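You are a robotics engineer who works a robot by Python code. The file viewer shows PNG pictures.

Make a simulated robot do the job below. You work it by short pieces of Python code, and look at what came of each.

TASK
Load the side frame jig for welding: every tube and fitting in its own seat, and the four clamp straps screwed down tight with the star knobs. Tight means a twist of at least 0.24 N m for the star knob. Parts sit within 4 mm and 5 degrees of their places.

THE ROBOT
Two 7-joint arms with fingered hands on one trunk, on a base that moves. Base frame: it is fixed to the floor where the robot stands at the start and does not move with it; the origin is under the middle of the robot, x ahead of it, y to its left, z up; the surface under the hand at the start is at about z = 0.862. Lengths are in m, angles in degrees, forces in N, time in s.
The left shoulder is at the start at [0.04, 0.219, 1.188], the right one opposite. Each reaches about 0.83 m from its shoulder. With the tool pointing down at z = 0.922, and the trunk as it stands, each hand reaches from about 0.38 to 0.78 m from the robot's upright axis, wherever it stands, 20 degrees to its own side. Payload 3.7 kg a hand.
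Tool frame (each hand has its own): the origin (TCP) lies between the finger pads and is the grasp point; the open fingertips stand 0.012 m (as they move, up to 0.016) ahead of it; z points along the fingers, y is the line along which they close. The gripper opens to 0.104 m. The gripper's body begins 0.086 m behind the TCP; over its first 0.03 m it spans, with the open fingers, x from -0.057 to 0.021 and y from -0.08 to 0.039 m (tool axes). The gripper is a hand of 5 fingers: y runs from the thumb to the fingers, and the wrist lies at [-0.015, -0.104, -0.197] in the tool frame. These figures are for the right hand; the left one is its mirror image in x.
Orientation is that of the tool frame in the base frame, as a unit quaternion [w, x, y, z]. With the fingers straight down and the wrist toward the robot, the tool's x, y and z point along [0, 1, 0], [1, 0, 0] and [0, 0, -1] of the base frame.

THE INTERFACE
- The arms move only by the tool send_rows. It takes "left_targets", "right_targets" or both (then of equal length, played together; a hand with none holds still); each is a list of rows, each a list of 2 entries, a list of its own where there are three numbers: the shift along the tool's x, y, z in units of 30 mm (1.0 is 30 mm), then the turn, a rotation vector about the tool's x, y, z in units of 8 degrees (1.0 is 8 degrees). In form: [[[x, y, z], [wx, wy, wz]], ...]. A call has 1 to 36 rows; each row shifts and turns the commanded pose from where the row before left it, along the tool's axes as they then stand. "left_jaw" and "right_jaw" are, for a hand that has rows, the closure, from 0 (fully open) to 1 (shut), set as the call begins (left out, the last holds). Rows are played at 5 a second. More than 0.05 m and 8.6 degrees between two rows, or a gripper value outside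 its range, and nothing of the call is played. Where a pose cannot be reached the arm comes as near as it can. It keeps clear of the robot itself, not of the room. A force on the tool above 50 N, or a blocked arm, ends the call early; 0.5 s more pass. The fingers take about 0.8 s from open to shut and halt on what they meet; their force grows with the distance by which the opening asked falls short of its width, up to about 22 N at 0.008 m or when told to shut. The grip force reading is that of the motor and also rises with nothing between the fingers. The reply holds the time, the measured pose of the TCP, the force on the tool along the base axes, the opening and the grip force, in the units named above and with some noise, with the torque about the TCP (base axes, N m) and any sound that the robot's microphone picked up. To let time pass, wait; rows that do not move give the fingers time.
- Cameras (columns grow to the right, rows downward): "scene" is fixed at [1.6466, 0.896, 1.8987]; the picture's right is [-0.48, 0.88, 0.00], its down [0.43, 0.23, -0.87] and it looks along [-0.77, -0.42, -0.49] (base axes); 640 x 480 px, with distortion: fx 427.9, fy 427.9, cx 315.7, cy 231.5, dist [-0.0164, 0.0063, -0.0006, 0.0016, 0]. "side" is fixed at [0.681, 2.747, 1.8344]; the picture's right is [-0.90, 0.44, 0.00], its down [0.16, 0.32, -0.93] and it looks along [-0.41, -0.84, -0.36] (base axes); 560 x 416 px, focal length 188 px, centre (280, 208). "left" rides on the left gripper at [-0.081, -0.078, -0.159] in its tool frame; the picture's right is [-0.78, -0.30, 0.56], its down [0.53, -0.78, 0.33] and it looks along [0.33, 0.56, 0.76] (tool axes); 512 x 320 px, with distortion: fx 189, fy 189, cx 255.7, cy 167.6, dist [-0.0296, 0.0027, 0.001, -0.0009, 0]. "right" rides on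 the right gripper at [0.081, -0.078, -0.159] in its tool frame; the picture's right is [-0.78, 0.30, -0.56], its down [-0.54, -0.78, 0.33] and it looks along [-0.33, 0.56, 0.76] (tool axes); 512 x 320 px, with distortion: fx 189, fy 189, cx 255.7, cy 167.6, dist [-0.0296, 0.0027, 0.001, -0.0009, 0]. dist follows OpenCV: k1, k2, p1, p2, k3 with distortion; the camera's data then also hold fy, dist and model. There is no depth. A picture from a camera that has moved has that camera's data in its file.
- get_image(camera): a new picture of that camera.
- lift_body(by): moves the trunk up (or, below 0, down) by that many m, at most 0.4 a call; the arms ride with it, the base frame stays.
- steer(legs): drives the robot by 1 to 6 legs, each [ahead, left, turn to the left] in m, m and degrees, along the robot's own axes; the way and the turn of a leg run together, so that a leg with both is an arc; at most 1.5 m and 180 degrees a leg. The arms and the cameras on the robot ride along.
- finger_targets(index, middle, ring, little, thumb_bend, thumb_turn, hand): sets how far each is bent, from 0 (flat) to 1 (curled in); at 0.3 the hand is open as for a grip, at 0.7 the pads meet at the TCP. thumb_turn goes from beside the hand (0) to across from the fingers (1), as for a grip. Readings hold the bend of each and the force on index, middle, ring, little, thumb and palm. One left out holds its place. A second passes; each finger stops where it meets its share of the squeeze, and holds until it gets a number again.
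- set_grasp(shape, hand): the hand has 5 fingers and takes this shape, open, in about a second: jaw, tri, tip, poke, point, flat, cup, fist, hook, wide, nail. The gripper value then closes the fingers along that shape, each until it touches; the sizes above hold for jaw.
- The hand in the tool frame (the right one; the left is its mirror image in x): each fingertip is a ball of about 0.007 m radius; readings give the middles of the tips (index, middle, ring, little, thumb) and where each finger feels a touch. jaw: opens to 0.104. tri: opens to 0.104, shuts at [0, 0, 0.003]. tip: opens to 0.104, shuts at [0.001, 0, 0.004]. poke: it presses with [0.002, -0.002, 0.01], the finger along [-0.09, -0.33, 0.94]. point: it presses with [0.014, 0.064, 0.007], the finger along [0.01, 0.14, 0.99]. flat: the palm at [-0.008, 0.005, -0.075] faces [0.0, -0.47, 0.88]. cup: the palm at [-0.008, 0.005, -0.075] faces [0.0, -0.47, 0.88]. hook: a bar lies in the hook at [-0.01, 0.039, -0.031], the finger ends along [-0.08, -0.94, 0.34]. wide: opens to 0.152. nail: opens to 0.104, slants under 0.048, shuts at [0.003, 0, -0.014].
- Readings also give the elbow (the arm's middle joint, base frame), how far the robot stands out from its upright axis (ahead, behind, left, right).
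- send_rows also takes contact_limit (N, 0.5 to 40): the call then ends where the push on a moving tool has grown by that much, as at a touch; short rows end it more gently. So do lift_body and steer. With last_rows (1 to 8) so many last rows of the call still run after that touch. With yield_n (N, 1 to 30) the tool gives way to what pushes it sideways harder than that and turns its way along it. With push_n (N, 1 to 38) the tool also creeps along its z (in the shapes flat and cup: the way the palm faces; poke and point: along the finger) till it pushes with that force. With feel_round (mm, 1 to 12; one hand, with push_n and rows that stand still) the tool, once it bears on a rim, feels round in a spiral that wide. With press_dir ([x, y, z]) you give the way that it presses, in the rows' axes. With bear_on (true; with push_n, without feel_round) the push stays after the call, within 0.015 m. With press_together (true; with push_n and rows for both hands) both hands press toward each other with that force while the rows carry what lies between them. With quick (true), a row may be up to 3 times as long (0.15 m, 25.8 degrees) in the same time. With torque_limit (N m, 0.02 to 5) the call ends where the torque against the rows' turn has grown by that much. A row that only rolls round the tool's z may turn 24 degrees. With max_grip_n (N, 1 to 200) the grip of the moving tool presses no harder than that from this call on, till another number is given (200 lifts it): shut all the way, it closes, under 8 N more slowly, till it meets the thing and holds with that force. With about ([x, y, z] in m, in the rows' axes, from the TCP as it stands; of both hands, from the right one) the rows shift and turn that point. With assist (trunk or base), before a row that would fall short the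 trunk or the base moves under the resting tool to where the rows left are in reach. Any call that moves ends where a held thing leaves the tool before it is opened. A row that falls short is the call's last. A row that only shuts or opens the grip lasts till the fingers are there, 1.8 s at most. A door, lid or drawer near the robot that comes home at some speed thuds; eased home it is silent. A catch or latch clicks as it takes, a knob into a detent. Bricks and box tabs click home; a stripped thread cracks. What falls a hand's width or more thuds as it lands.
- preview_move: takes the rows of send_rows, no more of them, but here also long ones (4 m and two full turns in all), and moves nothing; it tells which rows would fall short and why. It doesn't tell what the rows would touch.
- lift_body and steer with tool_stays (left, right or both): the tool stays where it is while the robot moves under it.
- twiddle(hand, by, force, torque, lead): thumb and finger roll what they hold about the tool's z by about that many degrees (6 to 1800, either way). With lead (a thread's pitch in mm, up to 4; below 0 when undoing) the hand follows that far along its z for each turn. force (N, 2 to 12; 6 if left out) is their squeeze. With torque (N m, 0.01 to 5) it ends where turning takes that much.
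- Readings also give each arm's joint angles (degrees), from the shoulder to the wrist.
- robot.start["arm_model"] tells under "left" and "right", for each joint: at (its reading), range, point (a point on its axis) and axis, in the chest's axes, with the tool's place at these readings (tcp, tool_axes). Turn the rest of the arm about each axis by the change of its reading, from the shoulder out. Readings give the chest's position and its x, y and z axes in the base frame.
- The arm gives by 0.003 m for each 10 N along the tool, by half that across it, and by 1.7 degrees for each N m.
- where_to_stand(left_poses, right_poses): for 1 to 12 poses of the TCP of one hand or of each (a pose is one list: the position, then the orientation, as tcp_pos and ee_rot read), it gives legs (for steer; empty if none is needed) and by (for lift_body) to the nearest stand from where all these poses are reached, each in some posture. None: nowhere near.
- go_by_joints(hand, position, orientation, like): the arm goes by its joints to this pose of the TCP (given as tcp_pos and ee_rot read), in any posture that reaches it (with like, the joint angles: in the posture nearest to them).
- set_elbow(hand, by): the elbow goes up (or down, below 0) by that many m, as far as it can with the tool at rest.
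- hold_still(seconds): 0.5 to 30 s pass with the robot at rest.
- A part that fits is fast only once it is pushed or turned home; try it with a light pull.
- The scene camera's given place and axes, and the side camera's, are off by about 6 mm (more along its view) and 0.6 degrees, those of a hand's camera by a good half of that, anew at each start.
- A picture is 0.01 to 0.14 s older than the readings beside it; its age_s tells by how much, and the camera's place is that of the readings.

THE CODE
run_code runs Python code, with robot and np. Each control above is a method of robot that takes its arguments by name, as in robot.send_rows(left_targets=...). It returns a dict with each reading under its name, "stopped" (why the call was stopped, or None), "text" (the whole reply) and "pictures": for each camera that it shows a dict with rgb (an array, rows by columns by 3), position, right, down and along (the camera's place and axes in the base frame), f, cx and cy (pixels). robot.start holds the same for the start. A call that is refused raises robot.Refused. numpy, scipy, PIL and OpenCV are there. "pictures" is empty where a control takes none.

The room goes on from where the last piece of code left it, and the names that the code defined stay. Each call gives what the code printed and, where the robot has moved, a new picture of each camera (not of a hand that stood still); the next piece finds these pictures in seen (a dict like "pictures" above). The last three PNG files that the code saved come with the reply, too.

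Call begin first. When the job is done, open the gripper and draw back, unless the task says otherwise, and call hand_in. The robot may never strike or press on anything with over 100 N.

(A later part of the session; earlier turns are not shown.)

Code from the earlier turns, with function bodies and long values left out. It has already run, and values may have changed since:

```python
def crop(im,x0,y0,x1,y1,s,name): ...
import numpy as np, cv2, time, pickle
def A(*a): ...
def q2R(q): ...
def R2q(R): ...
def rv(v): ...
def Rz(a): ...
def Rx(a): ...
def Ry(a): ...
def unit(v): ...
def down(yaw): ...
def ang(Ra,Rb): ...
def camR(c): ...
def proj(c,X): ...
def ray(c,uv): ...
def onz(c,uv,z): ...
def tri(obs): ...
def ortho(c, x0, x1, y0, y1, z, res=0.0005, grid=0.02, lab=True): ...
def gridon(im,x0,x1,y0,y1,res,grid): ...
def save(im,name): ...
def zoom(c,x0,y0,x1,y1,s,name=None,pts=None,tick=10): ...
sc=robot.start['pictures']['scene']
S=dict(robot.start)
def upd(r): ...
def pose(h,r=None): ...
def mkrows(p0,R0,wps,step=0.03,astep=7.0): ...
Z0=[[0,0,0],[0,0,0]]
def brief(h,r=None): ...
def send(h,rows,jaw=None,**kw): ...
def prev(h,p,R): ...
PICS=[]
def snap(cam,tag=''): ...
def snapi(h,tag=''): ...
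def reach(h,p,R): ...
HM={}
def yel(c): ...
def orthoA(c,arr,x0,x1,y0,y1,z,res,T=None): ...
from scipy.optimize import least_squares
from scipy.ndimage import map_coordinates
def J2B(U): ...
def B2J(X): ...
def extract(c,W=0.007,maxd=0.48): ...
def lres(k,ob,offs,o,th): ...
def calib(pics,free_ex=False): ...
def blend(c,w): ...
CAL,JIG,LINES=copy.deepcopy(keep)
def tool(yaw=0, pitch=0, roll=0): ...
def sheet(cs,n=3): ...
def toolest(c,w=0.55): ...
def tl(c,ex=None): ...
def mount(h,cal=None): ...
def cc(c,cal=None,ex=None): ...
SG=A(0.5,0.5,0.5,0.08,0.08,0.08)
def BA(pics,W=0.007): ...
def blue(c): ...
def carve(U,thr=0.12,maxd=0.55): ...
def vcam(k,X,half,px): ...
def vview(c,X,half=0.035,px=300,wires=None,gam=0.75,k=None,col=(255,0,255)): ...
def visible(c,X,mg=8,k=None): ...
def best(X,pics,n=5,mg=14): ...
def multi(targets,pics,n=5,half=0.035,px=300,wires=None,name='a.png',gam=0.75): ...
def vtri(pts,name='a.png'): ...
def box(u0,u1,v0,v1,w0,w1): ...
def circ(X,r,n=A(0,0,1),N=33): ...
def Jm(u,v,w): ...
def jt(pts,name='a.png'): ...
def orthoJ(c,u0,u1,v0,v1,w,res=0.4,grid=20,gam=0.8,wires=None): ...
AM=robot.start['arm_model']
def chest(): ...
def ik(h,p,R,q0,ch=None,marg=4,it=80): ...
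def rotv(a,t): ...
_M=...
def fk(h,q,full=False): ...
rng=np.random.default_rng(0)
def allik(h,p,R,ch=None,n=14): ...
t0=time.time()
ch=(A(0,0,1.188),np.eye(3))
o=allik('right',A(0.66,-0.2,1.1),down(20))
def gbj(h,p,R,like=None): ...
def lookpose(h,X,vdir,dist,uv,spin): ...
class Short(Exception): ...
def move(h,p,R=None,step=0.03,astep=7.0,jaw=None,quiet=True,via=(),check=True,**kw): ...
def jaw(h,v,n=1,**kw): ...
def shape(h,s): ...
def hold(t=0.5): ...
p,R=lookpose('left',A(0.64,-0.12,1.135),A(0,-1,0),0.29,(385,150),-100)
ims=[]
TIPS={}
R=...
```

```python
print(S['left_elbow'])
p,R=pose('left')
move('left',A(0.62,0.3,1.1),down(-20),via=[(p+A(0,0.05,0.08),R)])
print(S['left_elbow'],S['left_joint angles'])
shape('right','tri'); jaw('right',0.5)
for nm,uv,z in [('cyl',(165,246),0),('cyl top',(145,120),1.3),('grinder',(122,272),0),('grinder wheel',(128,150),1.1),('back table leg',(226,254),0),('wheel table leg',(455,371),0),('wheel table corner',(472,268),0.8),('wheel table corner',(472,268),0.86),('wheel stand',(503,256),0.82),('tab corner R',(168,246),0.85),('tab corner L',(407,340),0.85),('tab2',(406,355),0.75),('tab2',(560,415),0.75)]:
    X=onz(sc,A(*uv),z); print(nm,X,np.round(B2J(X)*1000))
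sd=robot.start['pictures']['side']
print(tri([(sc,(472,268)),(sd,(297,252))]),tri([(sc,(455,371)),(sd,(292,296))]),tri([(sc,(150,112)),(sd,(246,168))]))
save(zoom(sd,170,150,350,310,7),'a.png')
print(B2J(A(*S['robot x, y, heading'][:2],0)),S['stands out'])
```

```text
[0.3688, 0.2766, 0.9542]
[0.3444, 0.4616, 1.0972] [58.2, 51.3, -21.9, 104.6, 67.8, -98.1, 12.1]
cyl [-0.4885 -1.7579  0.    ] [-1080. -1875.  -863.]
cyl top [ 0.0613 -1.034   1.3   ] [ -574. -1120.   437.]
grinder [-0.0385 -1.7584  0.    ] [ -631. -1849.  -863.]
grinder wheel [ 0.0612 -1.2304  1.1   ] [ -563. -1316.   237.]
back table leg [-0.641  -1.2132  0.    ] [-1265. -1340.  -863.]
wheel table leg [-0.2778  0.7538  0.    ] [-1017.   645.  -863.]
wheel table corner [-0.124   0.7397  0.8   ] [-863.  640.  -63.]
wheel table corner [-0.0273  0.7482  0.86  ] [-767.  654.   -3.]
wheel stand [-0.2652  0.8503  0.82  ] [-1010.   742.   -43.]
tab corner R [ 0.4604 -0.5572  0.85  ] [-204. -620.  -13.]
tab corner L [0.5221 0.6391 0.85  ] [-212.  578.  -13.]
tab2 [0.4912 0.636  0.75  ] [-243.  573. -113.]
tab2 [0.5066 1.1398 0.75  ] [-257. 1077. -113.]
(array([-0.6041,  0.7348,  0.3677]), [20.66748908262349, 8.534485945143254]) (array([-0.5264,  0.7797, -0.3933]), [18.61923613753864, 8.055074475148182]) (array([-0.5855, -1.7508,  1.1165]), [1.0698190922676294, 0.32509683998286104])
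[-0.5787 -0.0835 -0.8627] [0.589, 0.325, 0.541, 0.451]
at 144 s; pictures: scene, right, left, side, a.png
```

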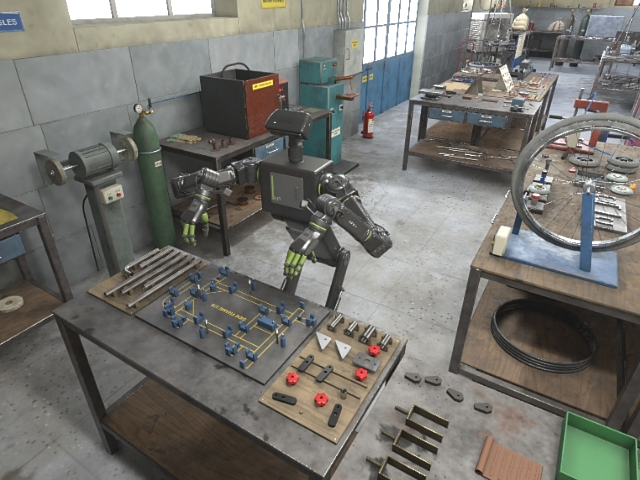

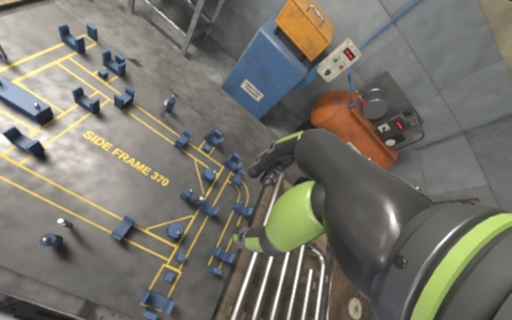

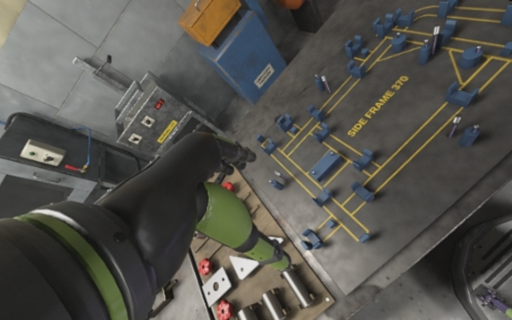

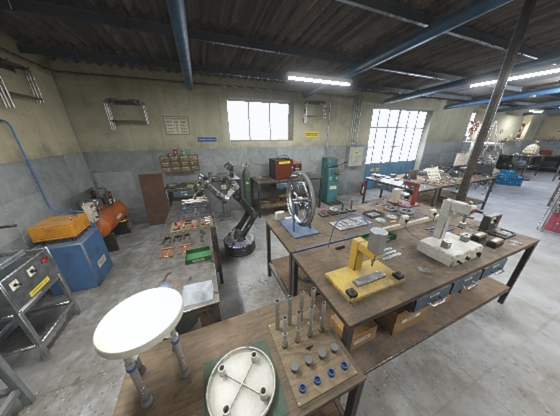

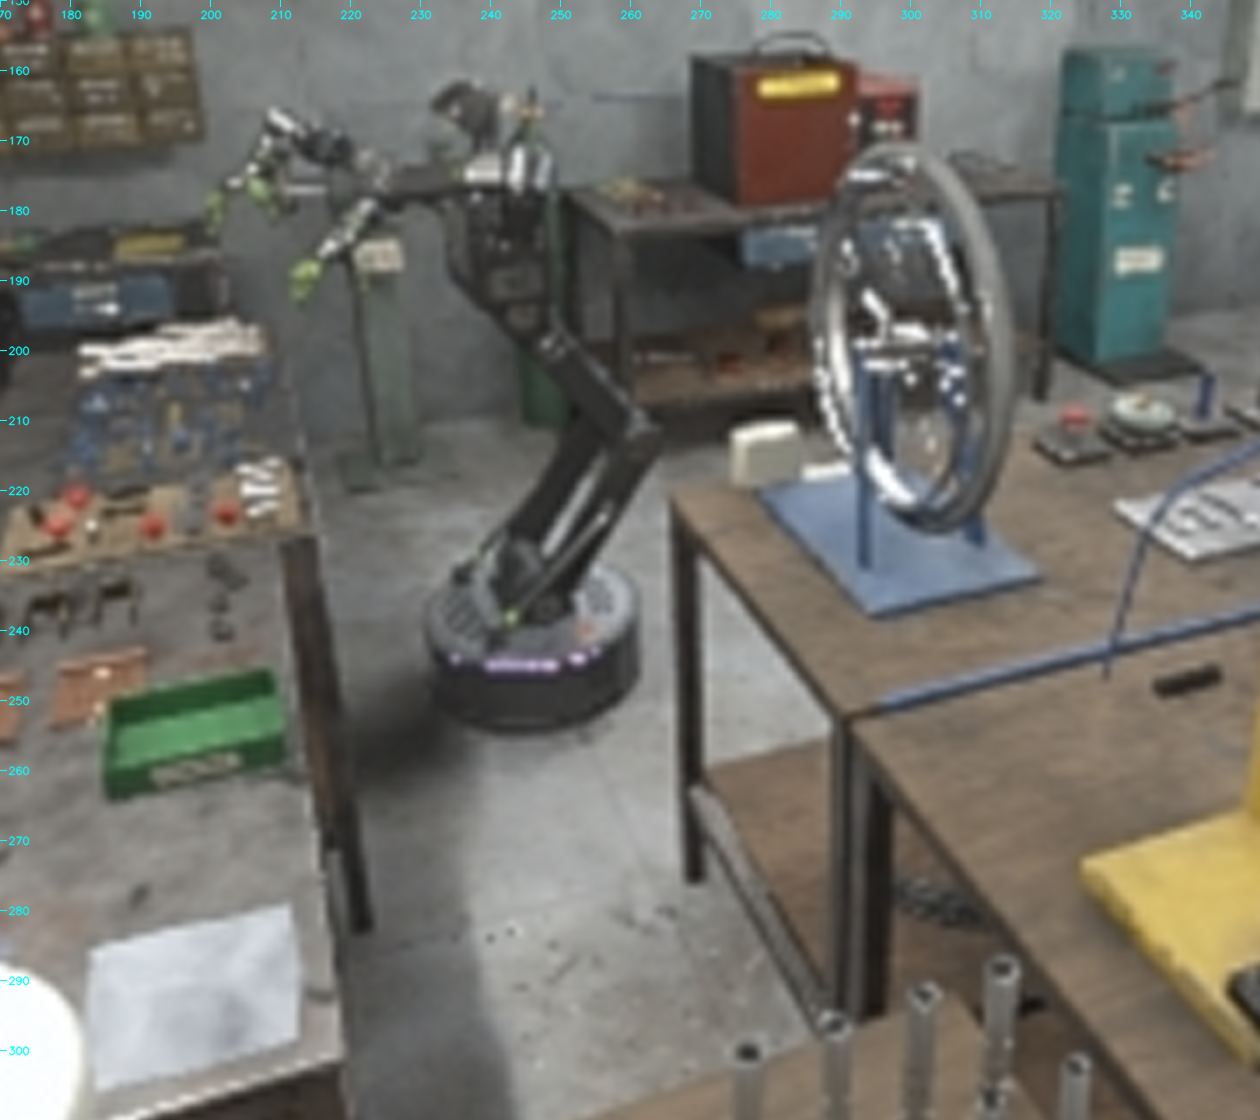

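```python
th=JIG['th']
def D(yaw,pitch=0,roll=0): return Rz(th)@tool(yaw,pitch,roll)
def baseJ(): return B2J(A(*S['robot x, y, heading'][:2],0))[:2]*1000
def base_to(v,u=-560,hd=0,**kw):
    x,y,a=S['robot x, y, heading']; T=Jm(u,v,0); legs=[]
    if abs(th+hd-a)>1.0: legs.append([0,0,float(th+hd-a)]); a=th+hd
    d=Rz(a).T@A(T[0]-x,T[1]-y,0)
    if np.linalg.norm(d)>0.008: legs.append([float(d[0]),float(d[1]),0])
    if not legs: return
    r=upd(robot.steer(legs=legs,**kw)); print('base',np.round(baseJ()),round(S['robot x, y, heading'][2]-th,1),r['stopped'])
    if r['stopped']: raise Short(r['text'])
move('right',A(0.50,-0.28,1.12),down(20))
base_to(220,-565)
shape('left','tri'); jaw('left',0.5)
TP=[]
for U,R in [((150,520,110),D(0)),((200,590,110),D(10)),((60,600,110),D(10)),((20,500,110),D(-20)),((-60,580,110),D(0)),((-90,480,110),D(0)),((-100,420,110),D(-60)),((0,400,120),D(-60,10)),((120,430,120),D(-45,20))]:
    try: move('left',Jm(*U),R,step=0.04)
    except Short as e: print('skip',U,e); continue
    hold(); TP.append(snap('left','tray')); print(TP[-1]['id'],S['left_joint angles'],S['left_elbow'])
save(sheet(TP),'a.png')
```

```text
base [-563.  229.] 0.1 None
67 [70.4, 22.9, -36.9, 46.3, 39.3, -69.4, 7.7] [0.4927, 0.6218, 1.103]
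skip (200, 590, 110) left hand would fall short: row 2, 3 (row 2: the arm is stretched; short by 0.006 m and 1.0 degrees; no clear posture reaches the last pose from here; it does with the base 0.1 m ahead and 0.0 to the left; it does with the tool turned by [3.0, -30.0, 0.0] degrees about the base axes; with assist the robot looks for a place from which the rows are in reach)
68 [55.3, 42.0, -31.9, 77.6, 40.6, -78.8, 23.1] [0.4202, 0.7169, 1.0682]
69 [52.1, 41.6, -32.1, 88.9, 55.4, -79.3, 5.0] [0.4164, 0.7186, 1.0517]
70 [35.7, 58.7, -22.3, 108.8, 52.2, -80.6, 27.6] [0.3285, 0.7868, 1.061]
71 [39.1, 49.9, -29.2, 121.4, 43.6, -92.4, 41.7] [0.3604, 0.7535, 1.0356]
72 [45.0, 46.8, -31.6, 107.5, 78.3, -82.5, -18.6] [0.3843, 0.7374, 1.042]
73 [52.0, 35.8, -31.6, 85.6, 79.2, -76.6, -32.0] [0.4299, 0.6901, 1.0393]
74 [59.0, 27.0, -28.0, 58.5, 75.6, -62.4, -41.6] [0.4635, 0.6472, 1.0574]
at 169 s; pictures: scene, right, left, side, a.png
```

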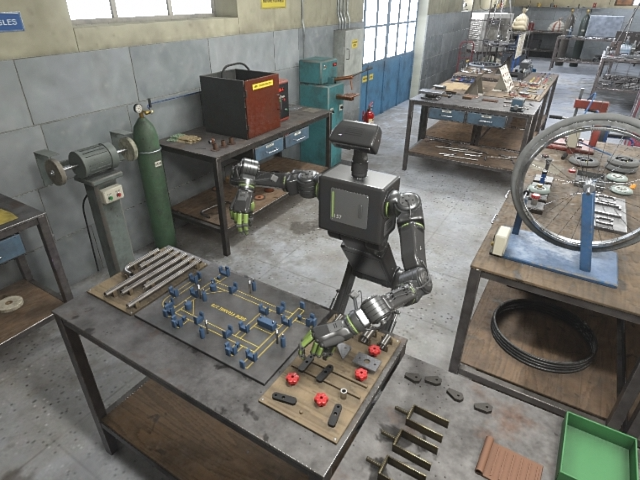

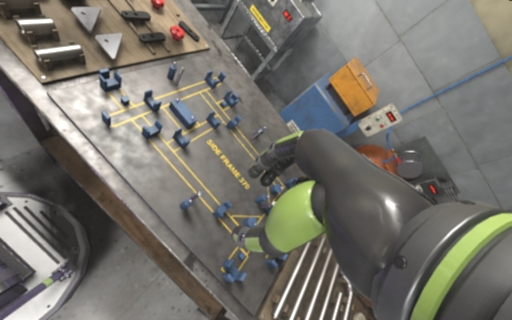

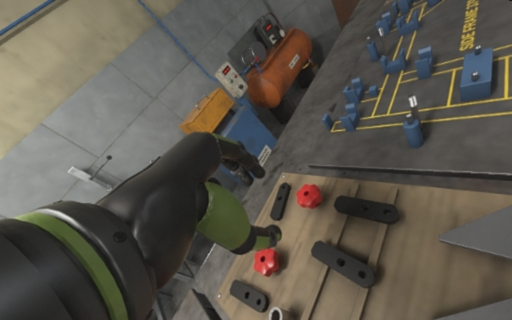

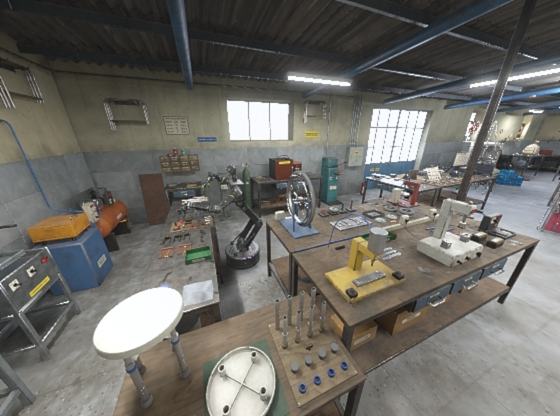

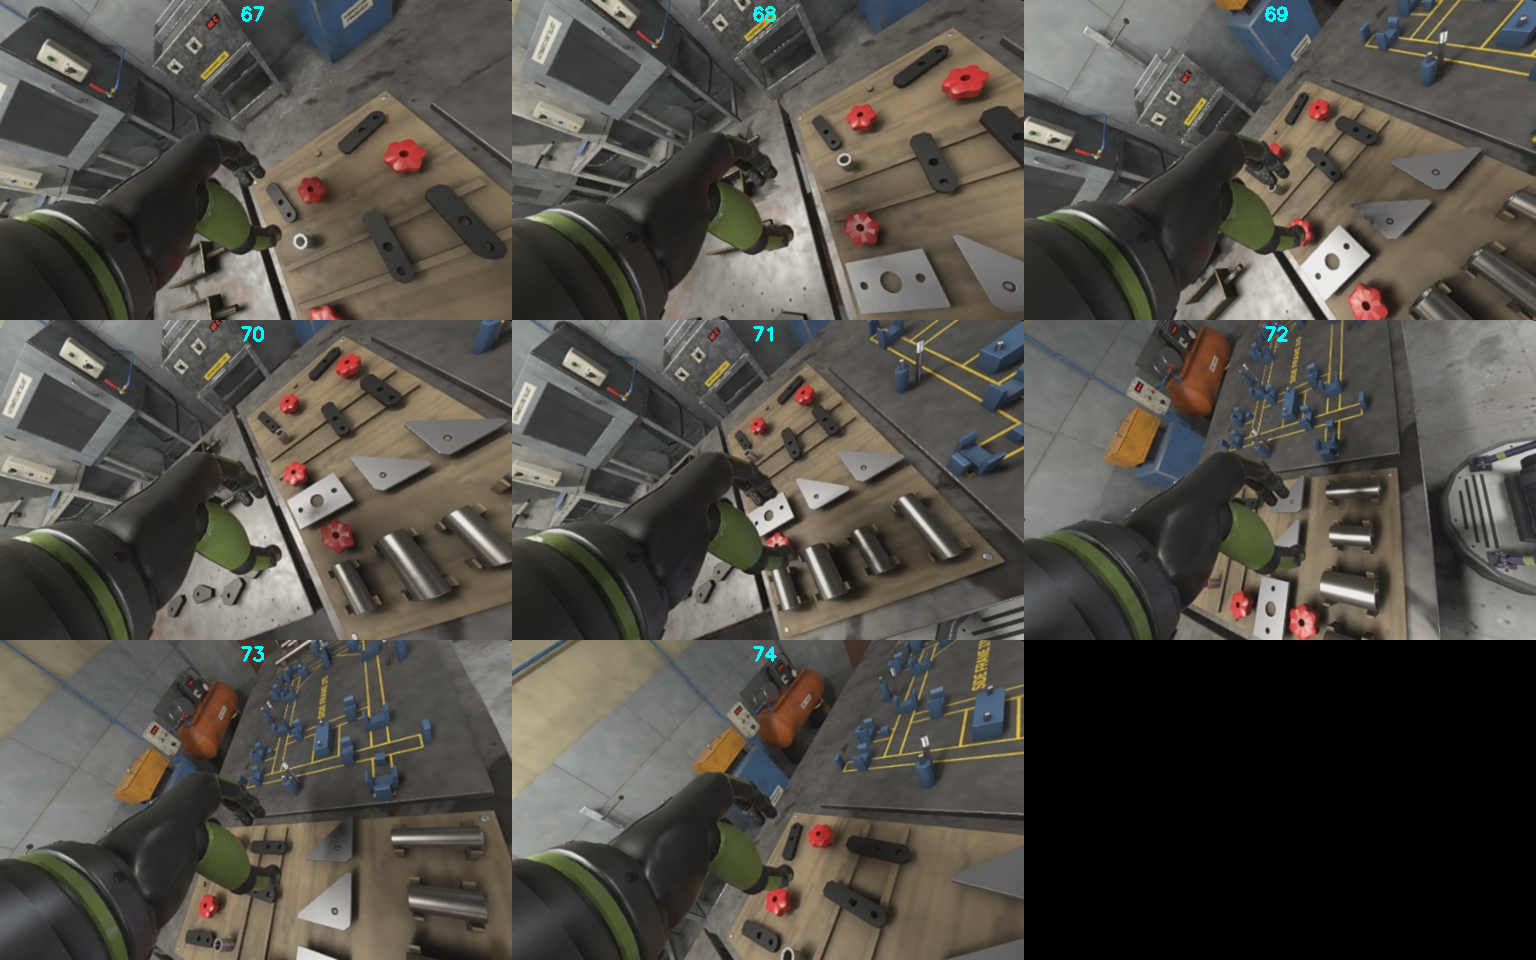

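```python
def loc(c,verbose=True,sg=None,maxd=0.5):
    offs=np.array([L['off'] for L in LINES]); sg=SG if sg is None else sg
    for W in (0.007,0.006):
        ob=extract(c,W,maxd)
        if len(ob)<15:
            if verbose: print(c['id'],'no lines')
            return 0
        def f(ex):
            e=lres(cc(c,None,ex),ob,offs,JIG['o'],JIG['th'])/0.15
            return np.r_[np.sign(e)*np.sqrt(np.log1p(e*e))*0.7,ex/sg]
        s=least_squares(f,c.get('ex',np.zeros(6)),diff_step=None,x_scale=sg,max_nfev=40); c['ex']=s.x
    r=lres(cc(c),ob,offs,JIG['o'],JIG['th'])
    if verbose: print(c['id'],'loc n',len(ob),'med %.2f'%np.median(abs(r)),np.round(c['ex'],2))
    return len(ob)
for c in TP: loc(c)
TPA=TP+[PICS[i] for i in (24,25,26,27,28)]
multi([Jm(-45,350,15),Jm(-45,430,15),Jm(-38,530,15),Jm(105,520,15)],TPA,5,0.05,320)
```

```text
67 no lines
68 no lines
69 loc n 78 med 0.05 [-0.03 -0.02 -0.09  0.   -0.09 -0.1 ]
70 no lines
71 loc n 84 med 0.04 [-0.14  1.   -0.3   0.05 -0.06 -0.06]
72 no lines
73 loc n 55 med 0.04 [-0.21  0.    0.31 -0.03  0.01 -0.06]
74 loc n 62 med 0.04 [ 0.46 -0.13 -0.11  0.02 -0.02  0.07]
at 169 s; pictures: a.png
```

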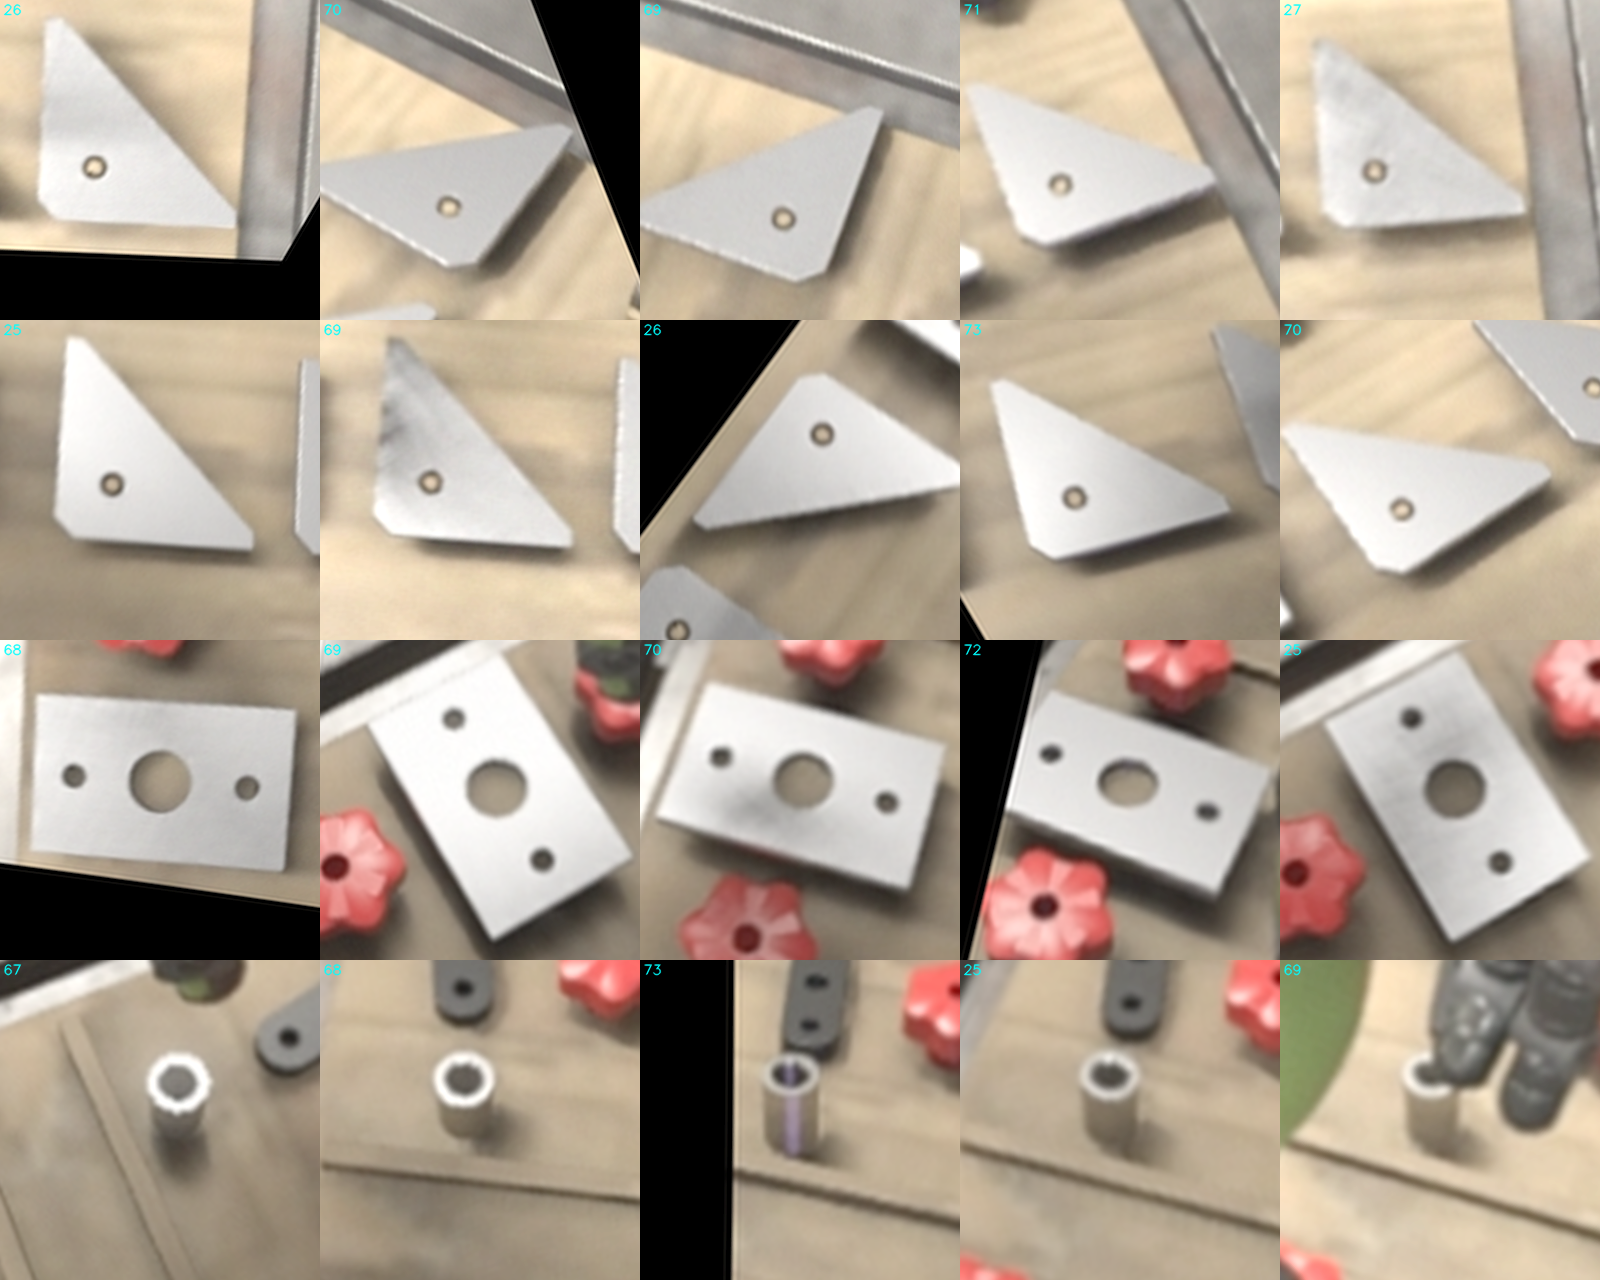

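```python
print('g1'); jt([(94,166),(449,207),(783,218),(1060,185),(1375,171)]); jt([(237,227),(572,133),(883,110),(1214,184),(1525,211)]); jt([(47,18),(972,84),(1318,40)]); jt([(57,218),(474,265),(826,272),(1048,246),(1346,228)]); jt([(38,198),(446,266),(797,281),(1020,235),(1323,210)])
print('g2'); jt([(112,484),(431,482),(822,434),(1074,497),(1402,509)]); jt([(253,548),(572,547),(1229,511),(1551,478)]); jt([(68,338),(389,339),(694,520),(991,383),(1283,433)])
print('plate'); jt([(160,781),(496,788),(803,780),(1128,782),(1454,789)]); jt([(74,776),(453,718),(721,757),(1050,753),(1411,717)]); jt([(247,787),(542,859),(886,802),(1207,811),(1500,861)]); jt([(296,711),(632,858),(944,746),(1272,766),(1590,857)]); jt([(284,871),(493,940),(908,889),(1217,892),(1453,941)])
print('bush'); jt([(178,1082),(464,1079),(790,1074),(1109,1075)]); jt([(178,1110),(464,1113),(790,1137),(1109,1124)])
print('tray'); print(B2J(tri([(cc(PICS[71]),(475,236)),(cc(PICS[73]),(485,178)),(cc(PICS[72]),(366,153)),(cc(PICS[28]),(341,277))])[0])*1000)
multi([Jm(-140,355,15),Jm(-140,420,15),Jm(-140,480,15),Jm(-140,540,15)],TPA,5,0.05,320,name='b.png')
```

```text
g1
[-47.3 370.5  17.2] [0.7 0.7 0.7 0.5 0.6]
[-64.2 325.6  16.7] [4.3 1.7 1.1 3.4 1.5]
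[ -3.5 385.5  19.1] [4.2 2.9 0.9]
[-64.2 381.1  14.9] [1.6 2.8 1.8 1.7 2. ]
[-58.  387.3  16.7] [1.  0.7 0.8 0.5 0.5]
g2
[-47.4 445.4  17.8] [1.2 1.  0.4 0.2 1.3]
[-63.8 399.8  13.5] [2.7 0.5 1.6 2.3]
[-34.2 449.3  84.9] [ 78.7  61.4 235.5  41.8  93.6]
plate
[-32.1 530.3  17. ] [1.  0.3 1.5 1.1 1.9]
[-32.1 557.5  17.5] [1.3 0.6 1.1 0.2 0.7]
[-31.9 503.6  17.1] [0.8 0.9 1.5 0.8 1.4]
[ -8.1 490.6  18.2] [1.1 2.3 2.1 1.8 0.7]
[-57.  490.2  16.3] [0.7 0.8 1.8 1.  0.3]
bush
[113.5 525.9  25.3] [0.6 0.1 0.6 0.9]
[115.  526.7  -4.7] [1.1 1.6 1.5 0.5]
tray
[-188.8379  329.4777   -1.9795]
at 169 s; pictures: b.png
```

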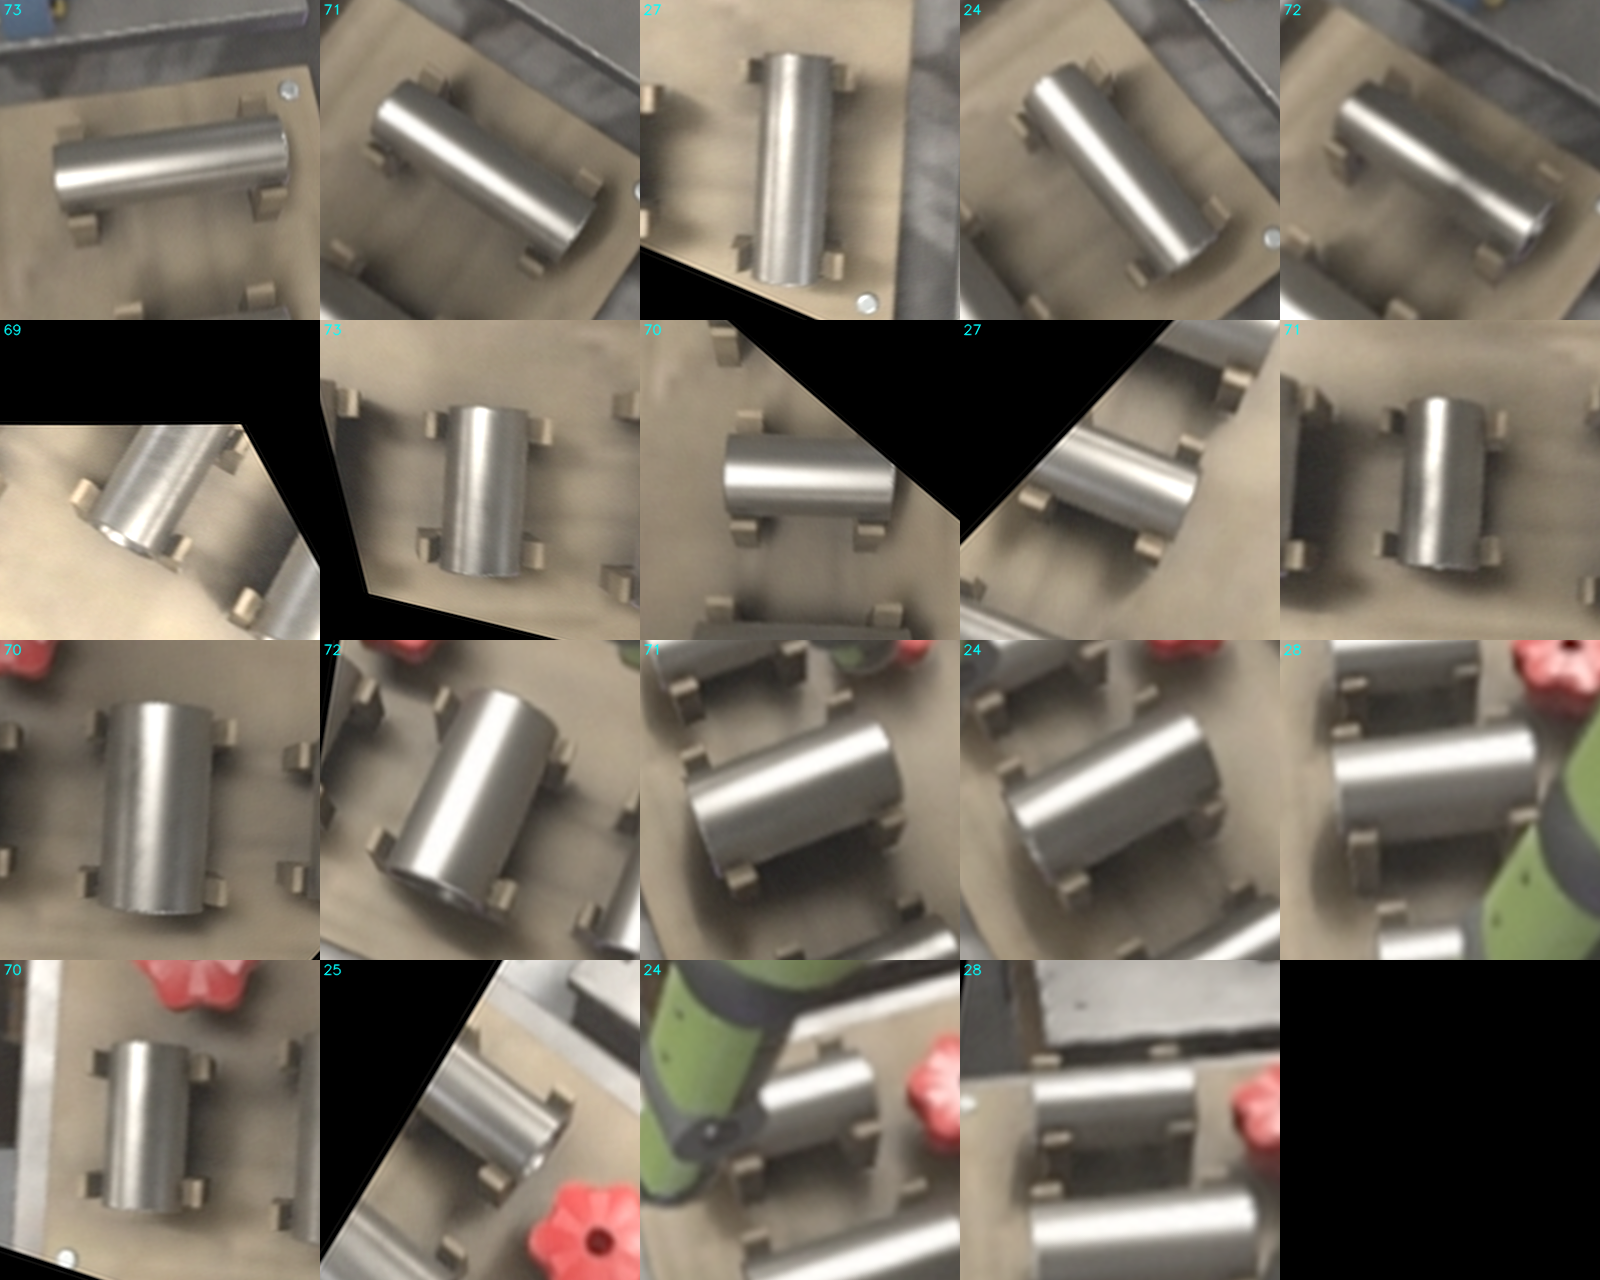

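```python
lib3=r'''
def seg(a,b,ds=0.002,trim=0.0):
    a=np.array(a,float);b=np.array(b,float);L=np.linalg.norm(b-a); return a+(b-a)*np.linspace(trim/L,1-trim/L,max(3,int(L/ds)))[:,None]
def segn(a,b,n,t=0.06): return a+(b-a)*np.linspace(t,1-t,n)[:,None]
def tubecurves(C,d,r,L,cp,ns=24,ends=(1,1)):
    w=cp-C; w=w-d*(w@d); D_=np.linalg.norm(w); w/=D_; s=np.cross(d,w); ca=r/D_; sa=np.sqrt(1-ca*ca)
    out=[segn(C-d*L/2+r*(ca*w+sg*sa*s),C+d*L/2+r*(ca*w+sg*sa*s),ns,0.04) for sg in(1,-1)]
    for e,sg in zip(ends,(-1,1)):
        if not e: continue
        E=C+sg*d*L/2; t=np.linspace(-1.2,1.2,12)
        facing=(cp-E)@d*sg>0
        out.append(E+r*((-1 if facing else 1)*np.cos(t)[:,None]*w+np.sin(t)[:,None]*s))
    return out
def m_tube(x,cp,ends=(1,1)):
    # u,v,w,yaw,pitch,dia,len (jig frame, mm/deg)
    d=Rz(JIG['th']+x[3])@Ry(-x[4])@A(1,0,0); return tubecurves(Jm(*x[:3]),d,x[5]/2000,x[6]/1000,cp,30,ends)
def edgefit(model,x0,sig,pics,W=(3,2,1.5),mask=True,verbose=True,minamp=6,masks=None):
    x=np.array(x0,float); sig=np.array(sig,float); fr=sig>0; x00=x.copy(); ks=[cc(c) for c in pics]
    ims=[cv2.GaussianBlur(np.sqrt(c['rgb'].astype(np.float32))*16,(0,0),0.5) for c in pics]
    for w in W:
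        data=[]; s=np.arange(-w-0.5,w+0.51,0.25)
        for ci,(c,k,im) in enumerate(zip(pics,ks,ims)):
            cs=model(x,k['position']); uv=[proj(k,a) for a in cs]
            tg=np.vstack([np.gradient(a,axis=0) for a in uv]); uv=np.vstack(uv); nn=np.c_[-tg[:,1],tg[:,0]]; nn/=np.linalg.norm(nn,axis=1,keepdims=True)+1e-12
            uv=np.nan_to_num(uv,nan=-100); nn=np.nan_to_num(nn)
            ok=(uv[:,0]>4)&(uv[:,0]<im.shape[1]-5)&(uv[:,1]>4)&(uv[:,1]<im.shape[0]-5)
            mk=c.get('mask',HM.get(c['cam']) if mask else None)
            if mk is not None: ok&=map_coordinates(mk,[uv[:,1],uv[:,0]],order=0)>0
            q=uv[:,None]+nn[:,None]*s[None,:,None]
            pr=np.stack([map_coordinates(im[...,j],[q[...,1],q[...,0]],order=3) for j in range(3)],-1)
            g=np.linalg.norm(pr[:,4:]-pr[:,:-4],axis=-1); ss=s[2:-2]
            j=(g*np.exp(-0.5*(ss/(1.3*w))**2)).argmax(1); i=np.arange(len(j))
            for _ in range(3): jj=np.clip(j,1,len(ss)-2); j=jj+np.argmax(np.c_[g[i,jj-1],g[i,jj],g[i,jj+1]],1)-1
            ok&=(j>0)&(j<len(ss)-1); j=np.clip(j,1,len(ss)-2); a,b,c_=g[i,j-1],g[i,j],g[i,j+1]
            off=ss[j]+0.25*np.clip(0.5*(a-c_)/(a-2*b+c_-1e-9),-1,1); ok&=b>minamp
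            data.append((k,ok,uv+nn*off[:,None],nn,np.sqrt(np.minimum(b,30)/30)))
        def f(z):
            y=x.copy(); y[fr]=z; r=[]
            for k,ok,t,nn,wt in data:
                uv=proj(k,np.vstack(model(y,k['position'])))
                if len(uv)!=len(t): uv=t+nn
                e=np.nan_to_num((((uv-t)*nn).sum(1))[ok])/0.4; r.append(wt[ok]*np.sign(e)*np.sqrt(np.log1p(e*e)))
            return np.concatenate(r+[(z-x00[fr])/sig[fr]])
        so=least_squares(f,x[fr],max_nfev=25); x[fr]=so.x
    if verbose: print('fit',np.round(x,2),'n',len(so.fun),'med %.2f'%np.median(abs(so.fun)))
    return x
def showfit(model,x,X,pics,half=0.05,px=300,n=5):
    ims=[vview(c,X,half,px,model(x,cc(c)['position']))[0] for c in pics[:n]]
    while len(ims)<n: ims.append(np.zeros((px,px,3),np.uint8))
    return np.hstack(ims)
def flatcurves(T,R,poly,holes,n=10):
    out=[]
    for a,b in poly: 
        a=A(*a,0)/1000;b=A(*b,0)/1000; out.append(segn(a,b,max(3,int(np.linalg.norm(b-a)/0.003)),0.12)@R.T+T)
    for u,v,d in holes:
        t=np.linspace(0,2*np.pi,17); out.append(np.c_[u+d/2*np.cos(t),v+d/2*np.sin(t),0*t]/1000@R.T+T)
    return out
def JR(x): return Rz(JIG['th']+x[3])@Ry(-x[4])@Rx(x[5])
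def m_gus(x,cp):
    # origin at the hole on the top face; legs along +u and +v; a: hole to legs, L: leg length, t: tip width, c: chamfer, hole dia
    a,L,t,c,hd=x[6:11]
    P=np.array([(c,0),(L,0),(L,t),(t,L),(0,L),(0,c)])-a
    out=[]
    for i,n in zip(range(6),(16,3,22,3,16,4)): out.append(segn(A(*P[i],0)/1000,A(*P[(i+1)%6],0)/1000,n,0.15 if n<5 else 0.06))
    tt=np.linspace(0,2*np.pi,17); out.append(np.c_[hd/2*np.cos(tt),hd/2*np.sin(tt),0*tt]/1000)
    return [o@JR(x).T+Jm(*x[:3]) for o in out]
'''
open('lib3.py','w').write(lib3); exec(lib3)
PART={}
rows=[]
for nm,x0 in [('lever',(-142,358,14,0,0,22,72)),('sockA',(-142,420,14,0,0,25,50)),('caster',(-142,478,14,0,0,32,60)),('sockB',(-142,542,14,0,0,25,50))]:
    ps=best(Jm(*x0[:3]),TPA,7)
    x=edgefit(m_tube,x0,(5,5,5,2,0,2,5),ps,W=(4,3,2,1.5)); PART[nm]=x; rows.append(showfit(m_tube,x,Jm(*x[:3]),ps,0.045,280))
save(np.vstack(rows),'a.png')
rows=[]
for nm,x0 in [('gusA',(-47.3,370.5,17.2,-90,0,0,17,62,4,6,7)),('gusB',(-47.4,445.4,17.2,-90,0,0,17,62,4,6,7))]:
    ps=best(Jm(*x0[:3]),TPA,7)
    x=edgefit(m_gus,x0,(2,2,2,2,0,0,2,2,2,2,2),ps); PART[nm]=x; rows.append(showfit(m_gus,x,Jm(*x[:3]),ps,0.05,280))
save(np.vstack(rows),'b.png')
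```

```text
fit [-142.43  355.78   16.8     0.05    0.     19.01   69.87] n 377 med 0.52
fit [-142.43  419.21   18.      0.05    0.     24.96   49.81] n 468 med 0.44
fit [-142.45  477.61   22.79    0.78    0.     25.62   60.3 ] n 356 med 0.65
fit [-142.07  541.71   19.13   -0.94    0.     23.17   49.04] n 260 med 0.61
fit [-47.59 370.42  17.63 -90.18   0.     0.    17.17  62.02   5.24   6.68   7.67] n 532 med 0.37
fit [-47.37 445.42  17.12 -90.2    0.     0.    17.11  62.04   5.34   6.6    7.53] n 543 med 0.39
at 169 s; pictures: a.png, b.png
```

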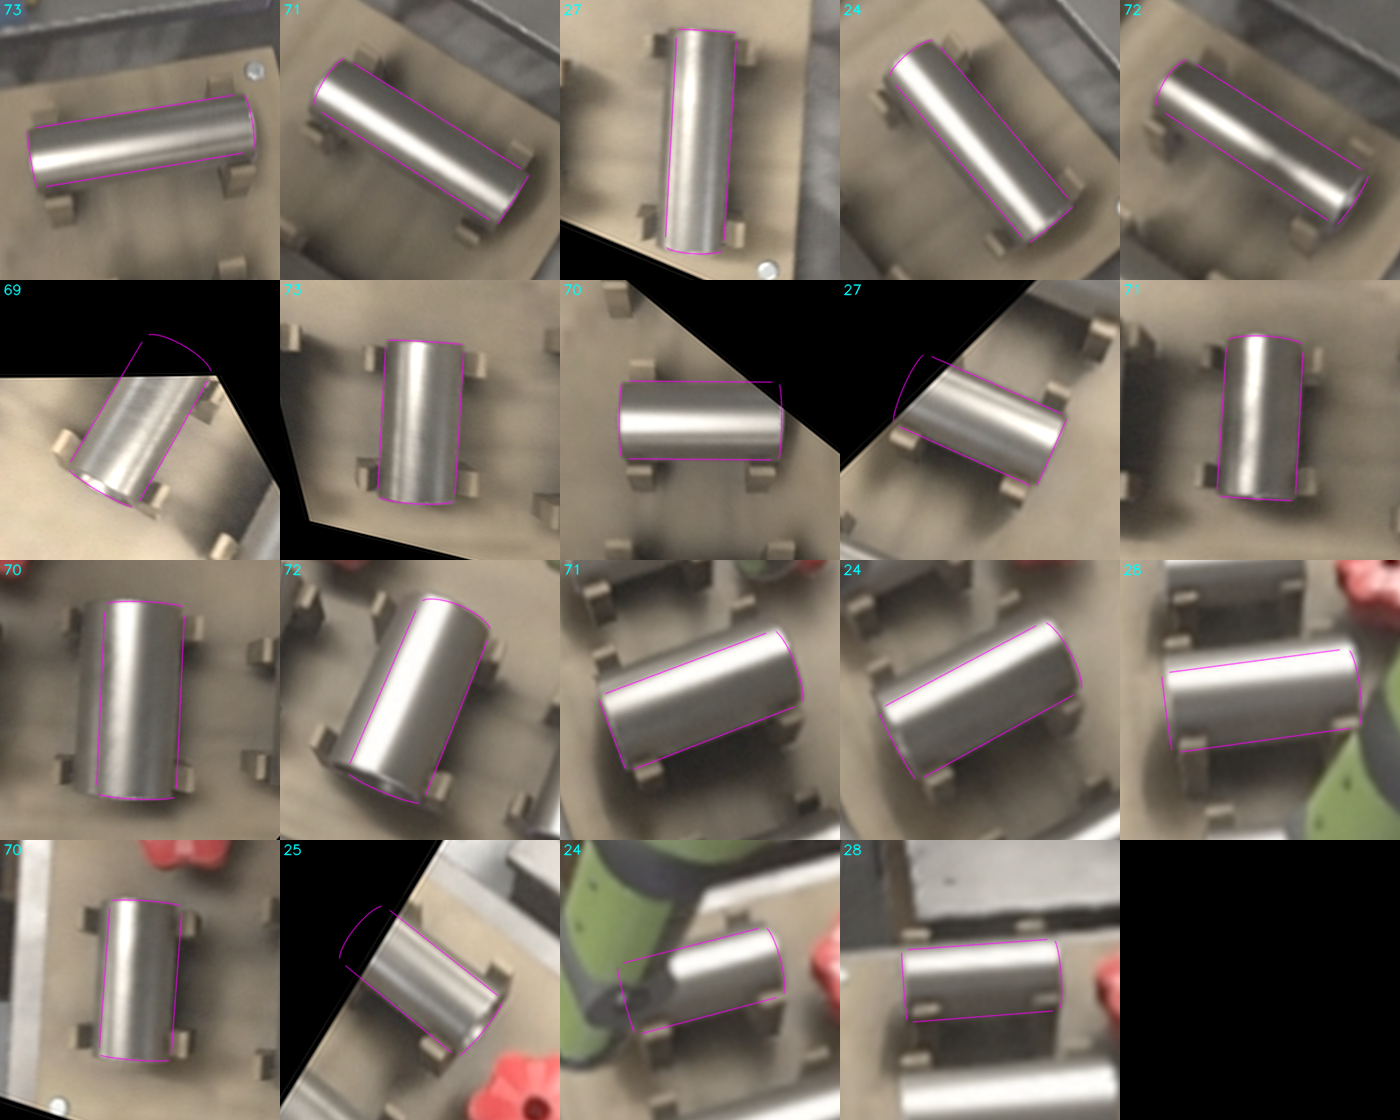

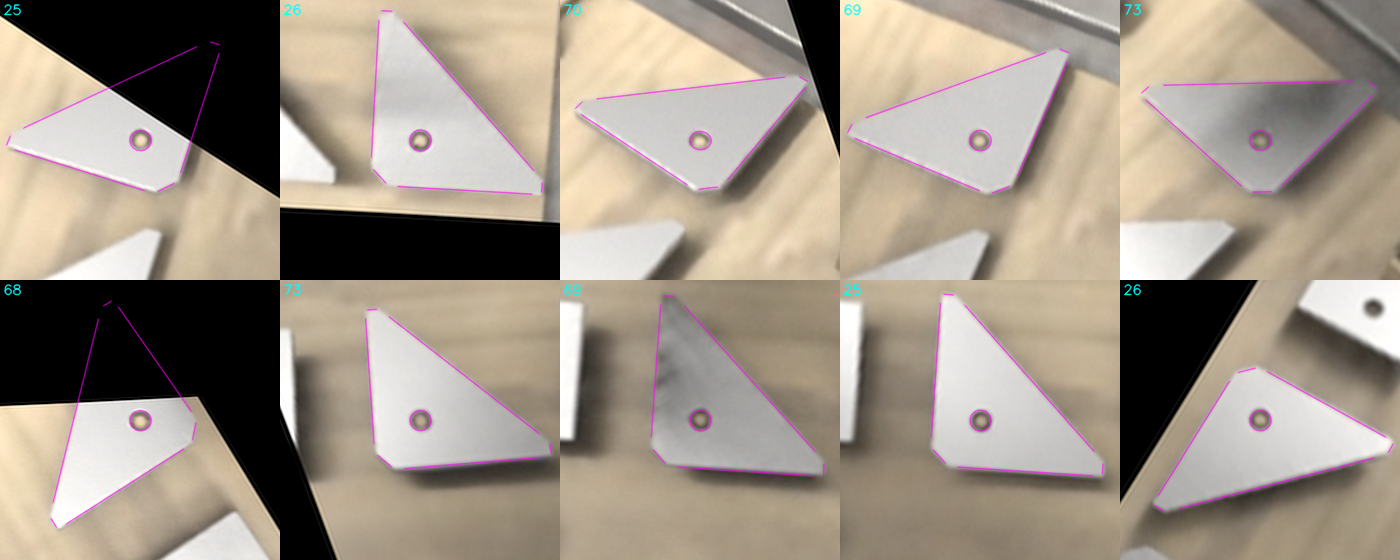

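```python
src=lib3.replace("minamp=6,masks=None):","minamp=6,feat=None):").replace("ims=[cv2.GaussianBlur(np.sqrt(c['rgb'].astype(np.float32))*16,(0,0),0.5) for c in pics]","ims=[cv2.GaussianBlur(np.sqrt(c['rgb'].astype(np.float32))*16,(0,0),0.5) if feat is None else feat(c) for c in pics]").replace("for j in range(3)],-1)","for j in range(im.shape[2])],-1)")
open('lib3.py','w').write(src); exec(src)
def f_wood(c):
    f=cv2.GaussianBlur(c['rgb'].astype(np.float32),(0,0),0.7)
    return (np.clip((f[...,0]-f[...,2])/(f[...,0]+f[...,2]+8),0.02,0.2)*400)[...,None]
rows=[]
for nm,x0 in [('lever',(-142.4,356,18,0,0,22,70)),('sockA',(-142.4,419,18,0,0,25,50)),('caster',(-142.4,480,18,0,0,32,60)),('sockB',(-142.4,542,18,0,0,25,50))]:
    ps=best(Jm(*x0[:3]),TPA,7)
    x=edgefit(m_tube,x0,(2,3,2,1,0,0.1,0.2),ps,W=(3,2,1.5),feat=f_wood,minamp=3); PART[nm]=x; rows.append(showfit(m_tube,x,Jm(*x[:3]),ps,0.045,240))
save(np.vstack(rows),'a.png')
def chJ(v,u=-560,hd=0,z=1.188):
    p=Jm(u,v,0); p[2]=z; R=Rz(th+hd); return p+R@A(0.004,0,0),R
def fam(h,p,R,ch,n=8):
    o=[a for a in allik(h,p,R,ch,n) if a[1][5]<0 and a[1][4]>0]
    return [(round(a[0]),np.round(a[1]).astype(int).tolist(),round(float(a[2][2]),2)) for a in o[:2]]
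for hd in(0,15,30,45):
    for v in(-150,-300,-450):
        print(hd,v,fam('right',Jm(68,-160,40),D(135),chJ(v,-550,hd)))
print('pick',[ (v,fam('right',Jm(-47,370,17),D(-45),chJ(v))) for v in (350,450,550)])
print('left near',[ (v,fam('left',Jm(-73,-160,30),D(45),chJ(v))) for v in (-300,-400,-500)])
print('right near',[ (v,fam('right',Jm(-73,-160,30),D(45),chJ(v))) for v in (-100,0,100)])
```

```text
fit [-143.03  356.79   13.48   -0.3     0.     21.91   69.88] n 398 med 0.52
fit [-142.72  419.15   17.53   -0.19    0.     25.07   50.06] n 361 med 0.48
fit [-142.62  478.65   23.89   -1.44    0.     31.99   60.03] n 274 med 0.46
fit [-142.2   541.15   20.11   -0.01    0.     25.01   49.94] n 182 med 0.39
0 -150 []
0 -300 []
0 -450 []
15 -150 []
15 -300 []
15 -450 []
30 -150 []
30 -300 []
30 -450 []
45 -150 [(17, [41, 63, -30, 68, 103, -98, -92], 1.08)]
45 -300 [(8, [53, 33, -14, 54, 70, -107, -88], 1.04)]
45 -450 []
pick [(350, []), (450, [(4, [63, 16, -77, 93, 30, -111, 109], 1.05)]), (550, [])]
left near [(-300, [(4, [66, 29, -79, 106, 35, -111, 111], 1.07)]), (-400, [(22, [83, 46, -101, 112, 46, -93, 115], 1.16)]), (-500, [(17, [39, 53, -43, 111, 27, -98, 82], 1.04), (9, [22, 27, -10, 111, 0, -106, 51], 0.93)])]
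right near [(-100, [(25, [31, 12, -25, 105, 34, -90, -8], 0.93), (5, [24, -18, 0, 106, 8, -102, -39], 0.92)]), (0, [(37, [48, 48, -53, 107, 63, -63, 3], 1.05)]), (100, [(41, [29, 48, -23, 103, 68, -73, -19], 1.01), (10, [25, 13, 12, 103, 39, -105, -41], 0.92)])]
at 169 s; pictures: a.png
```

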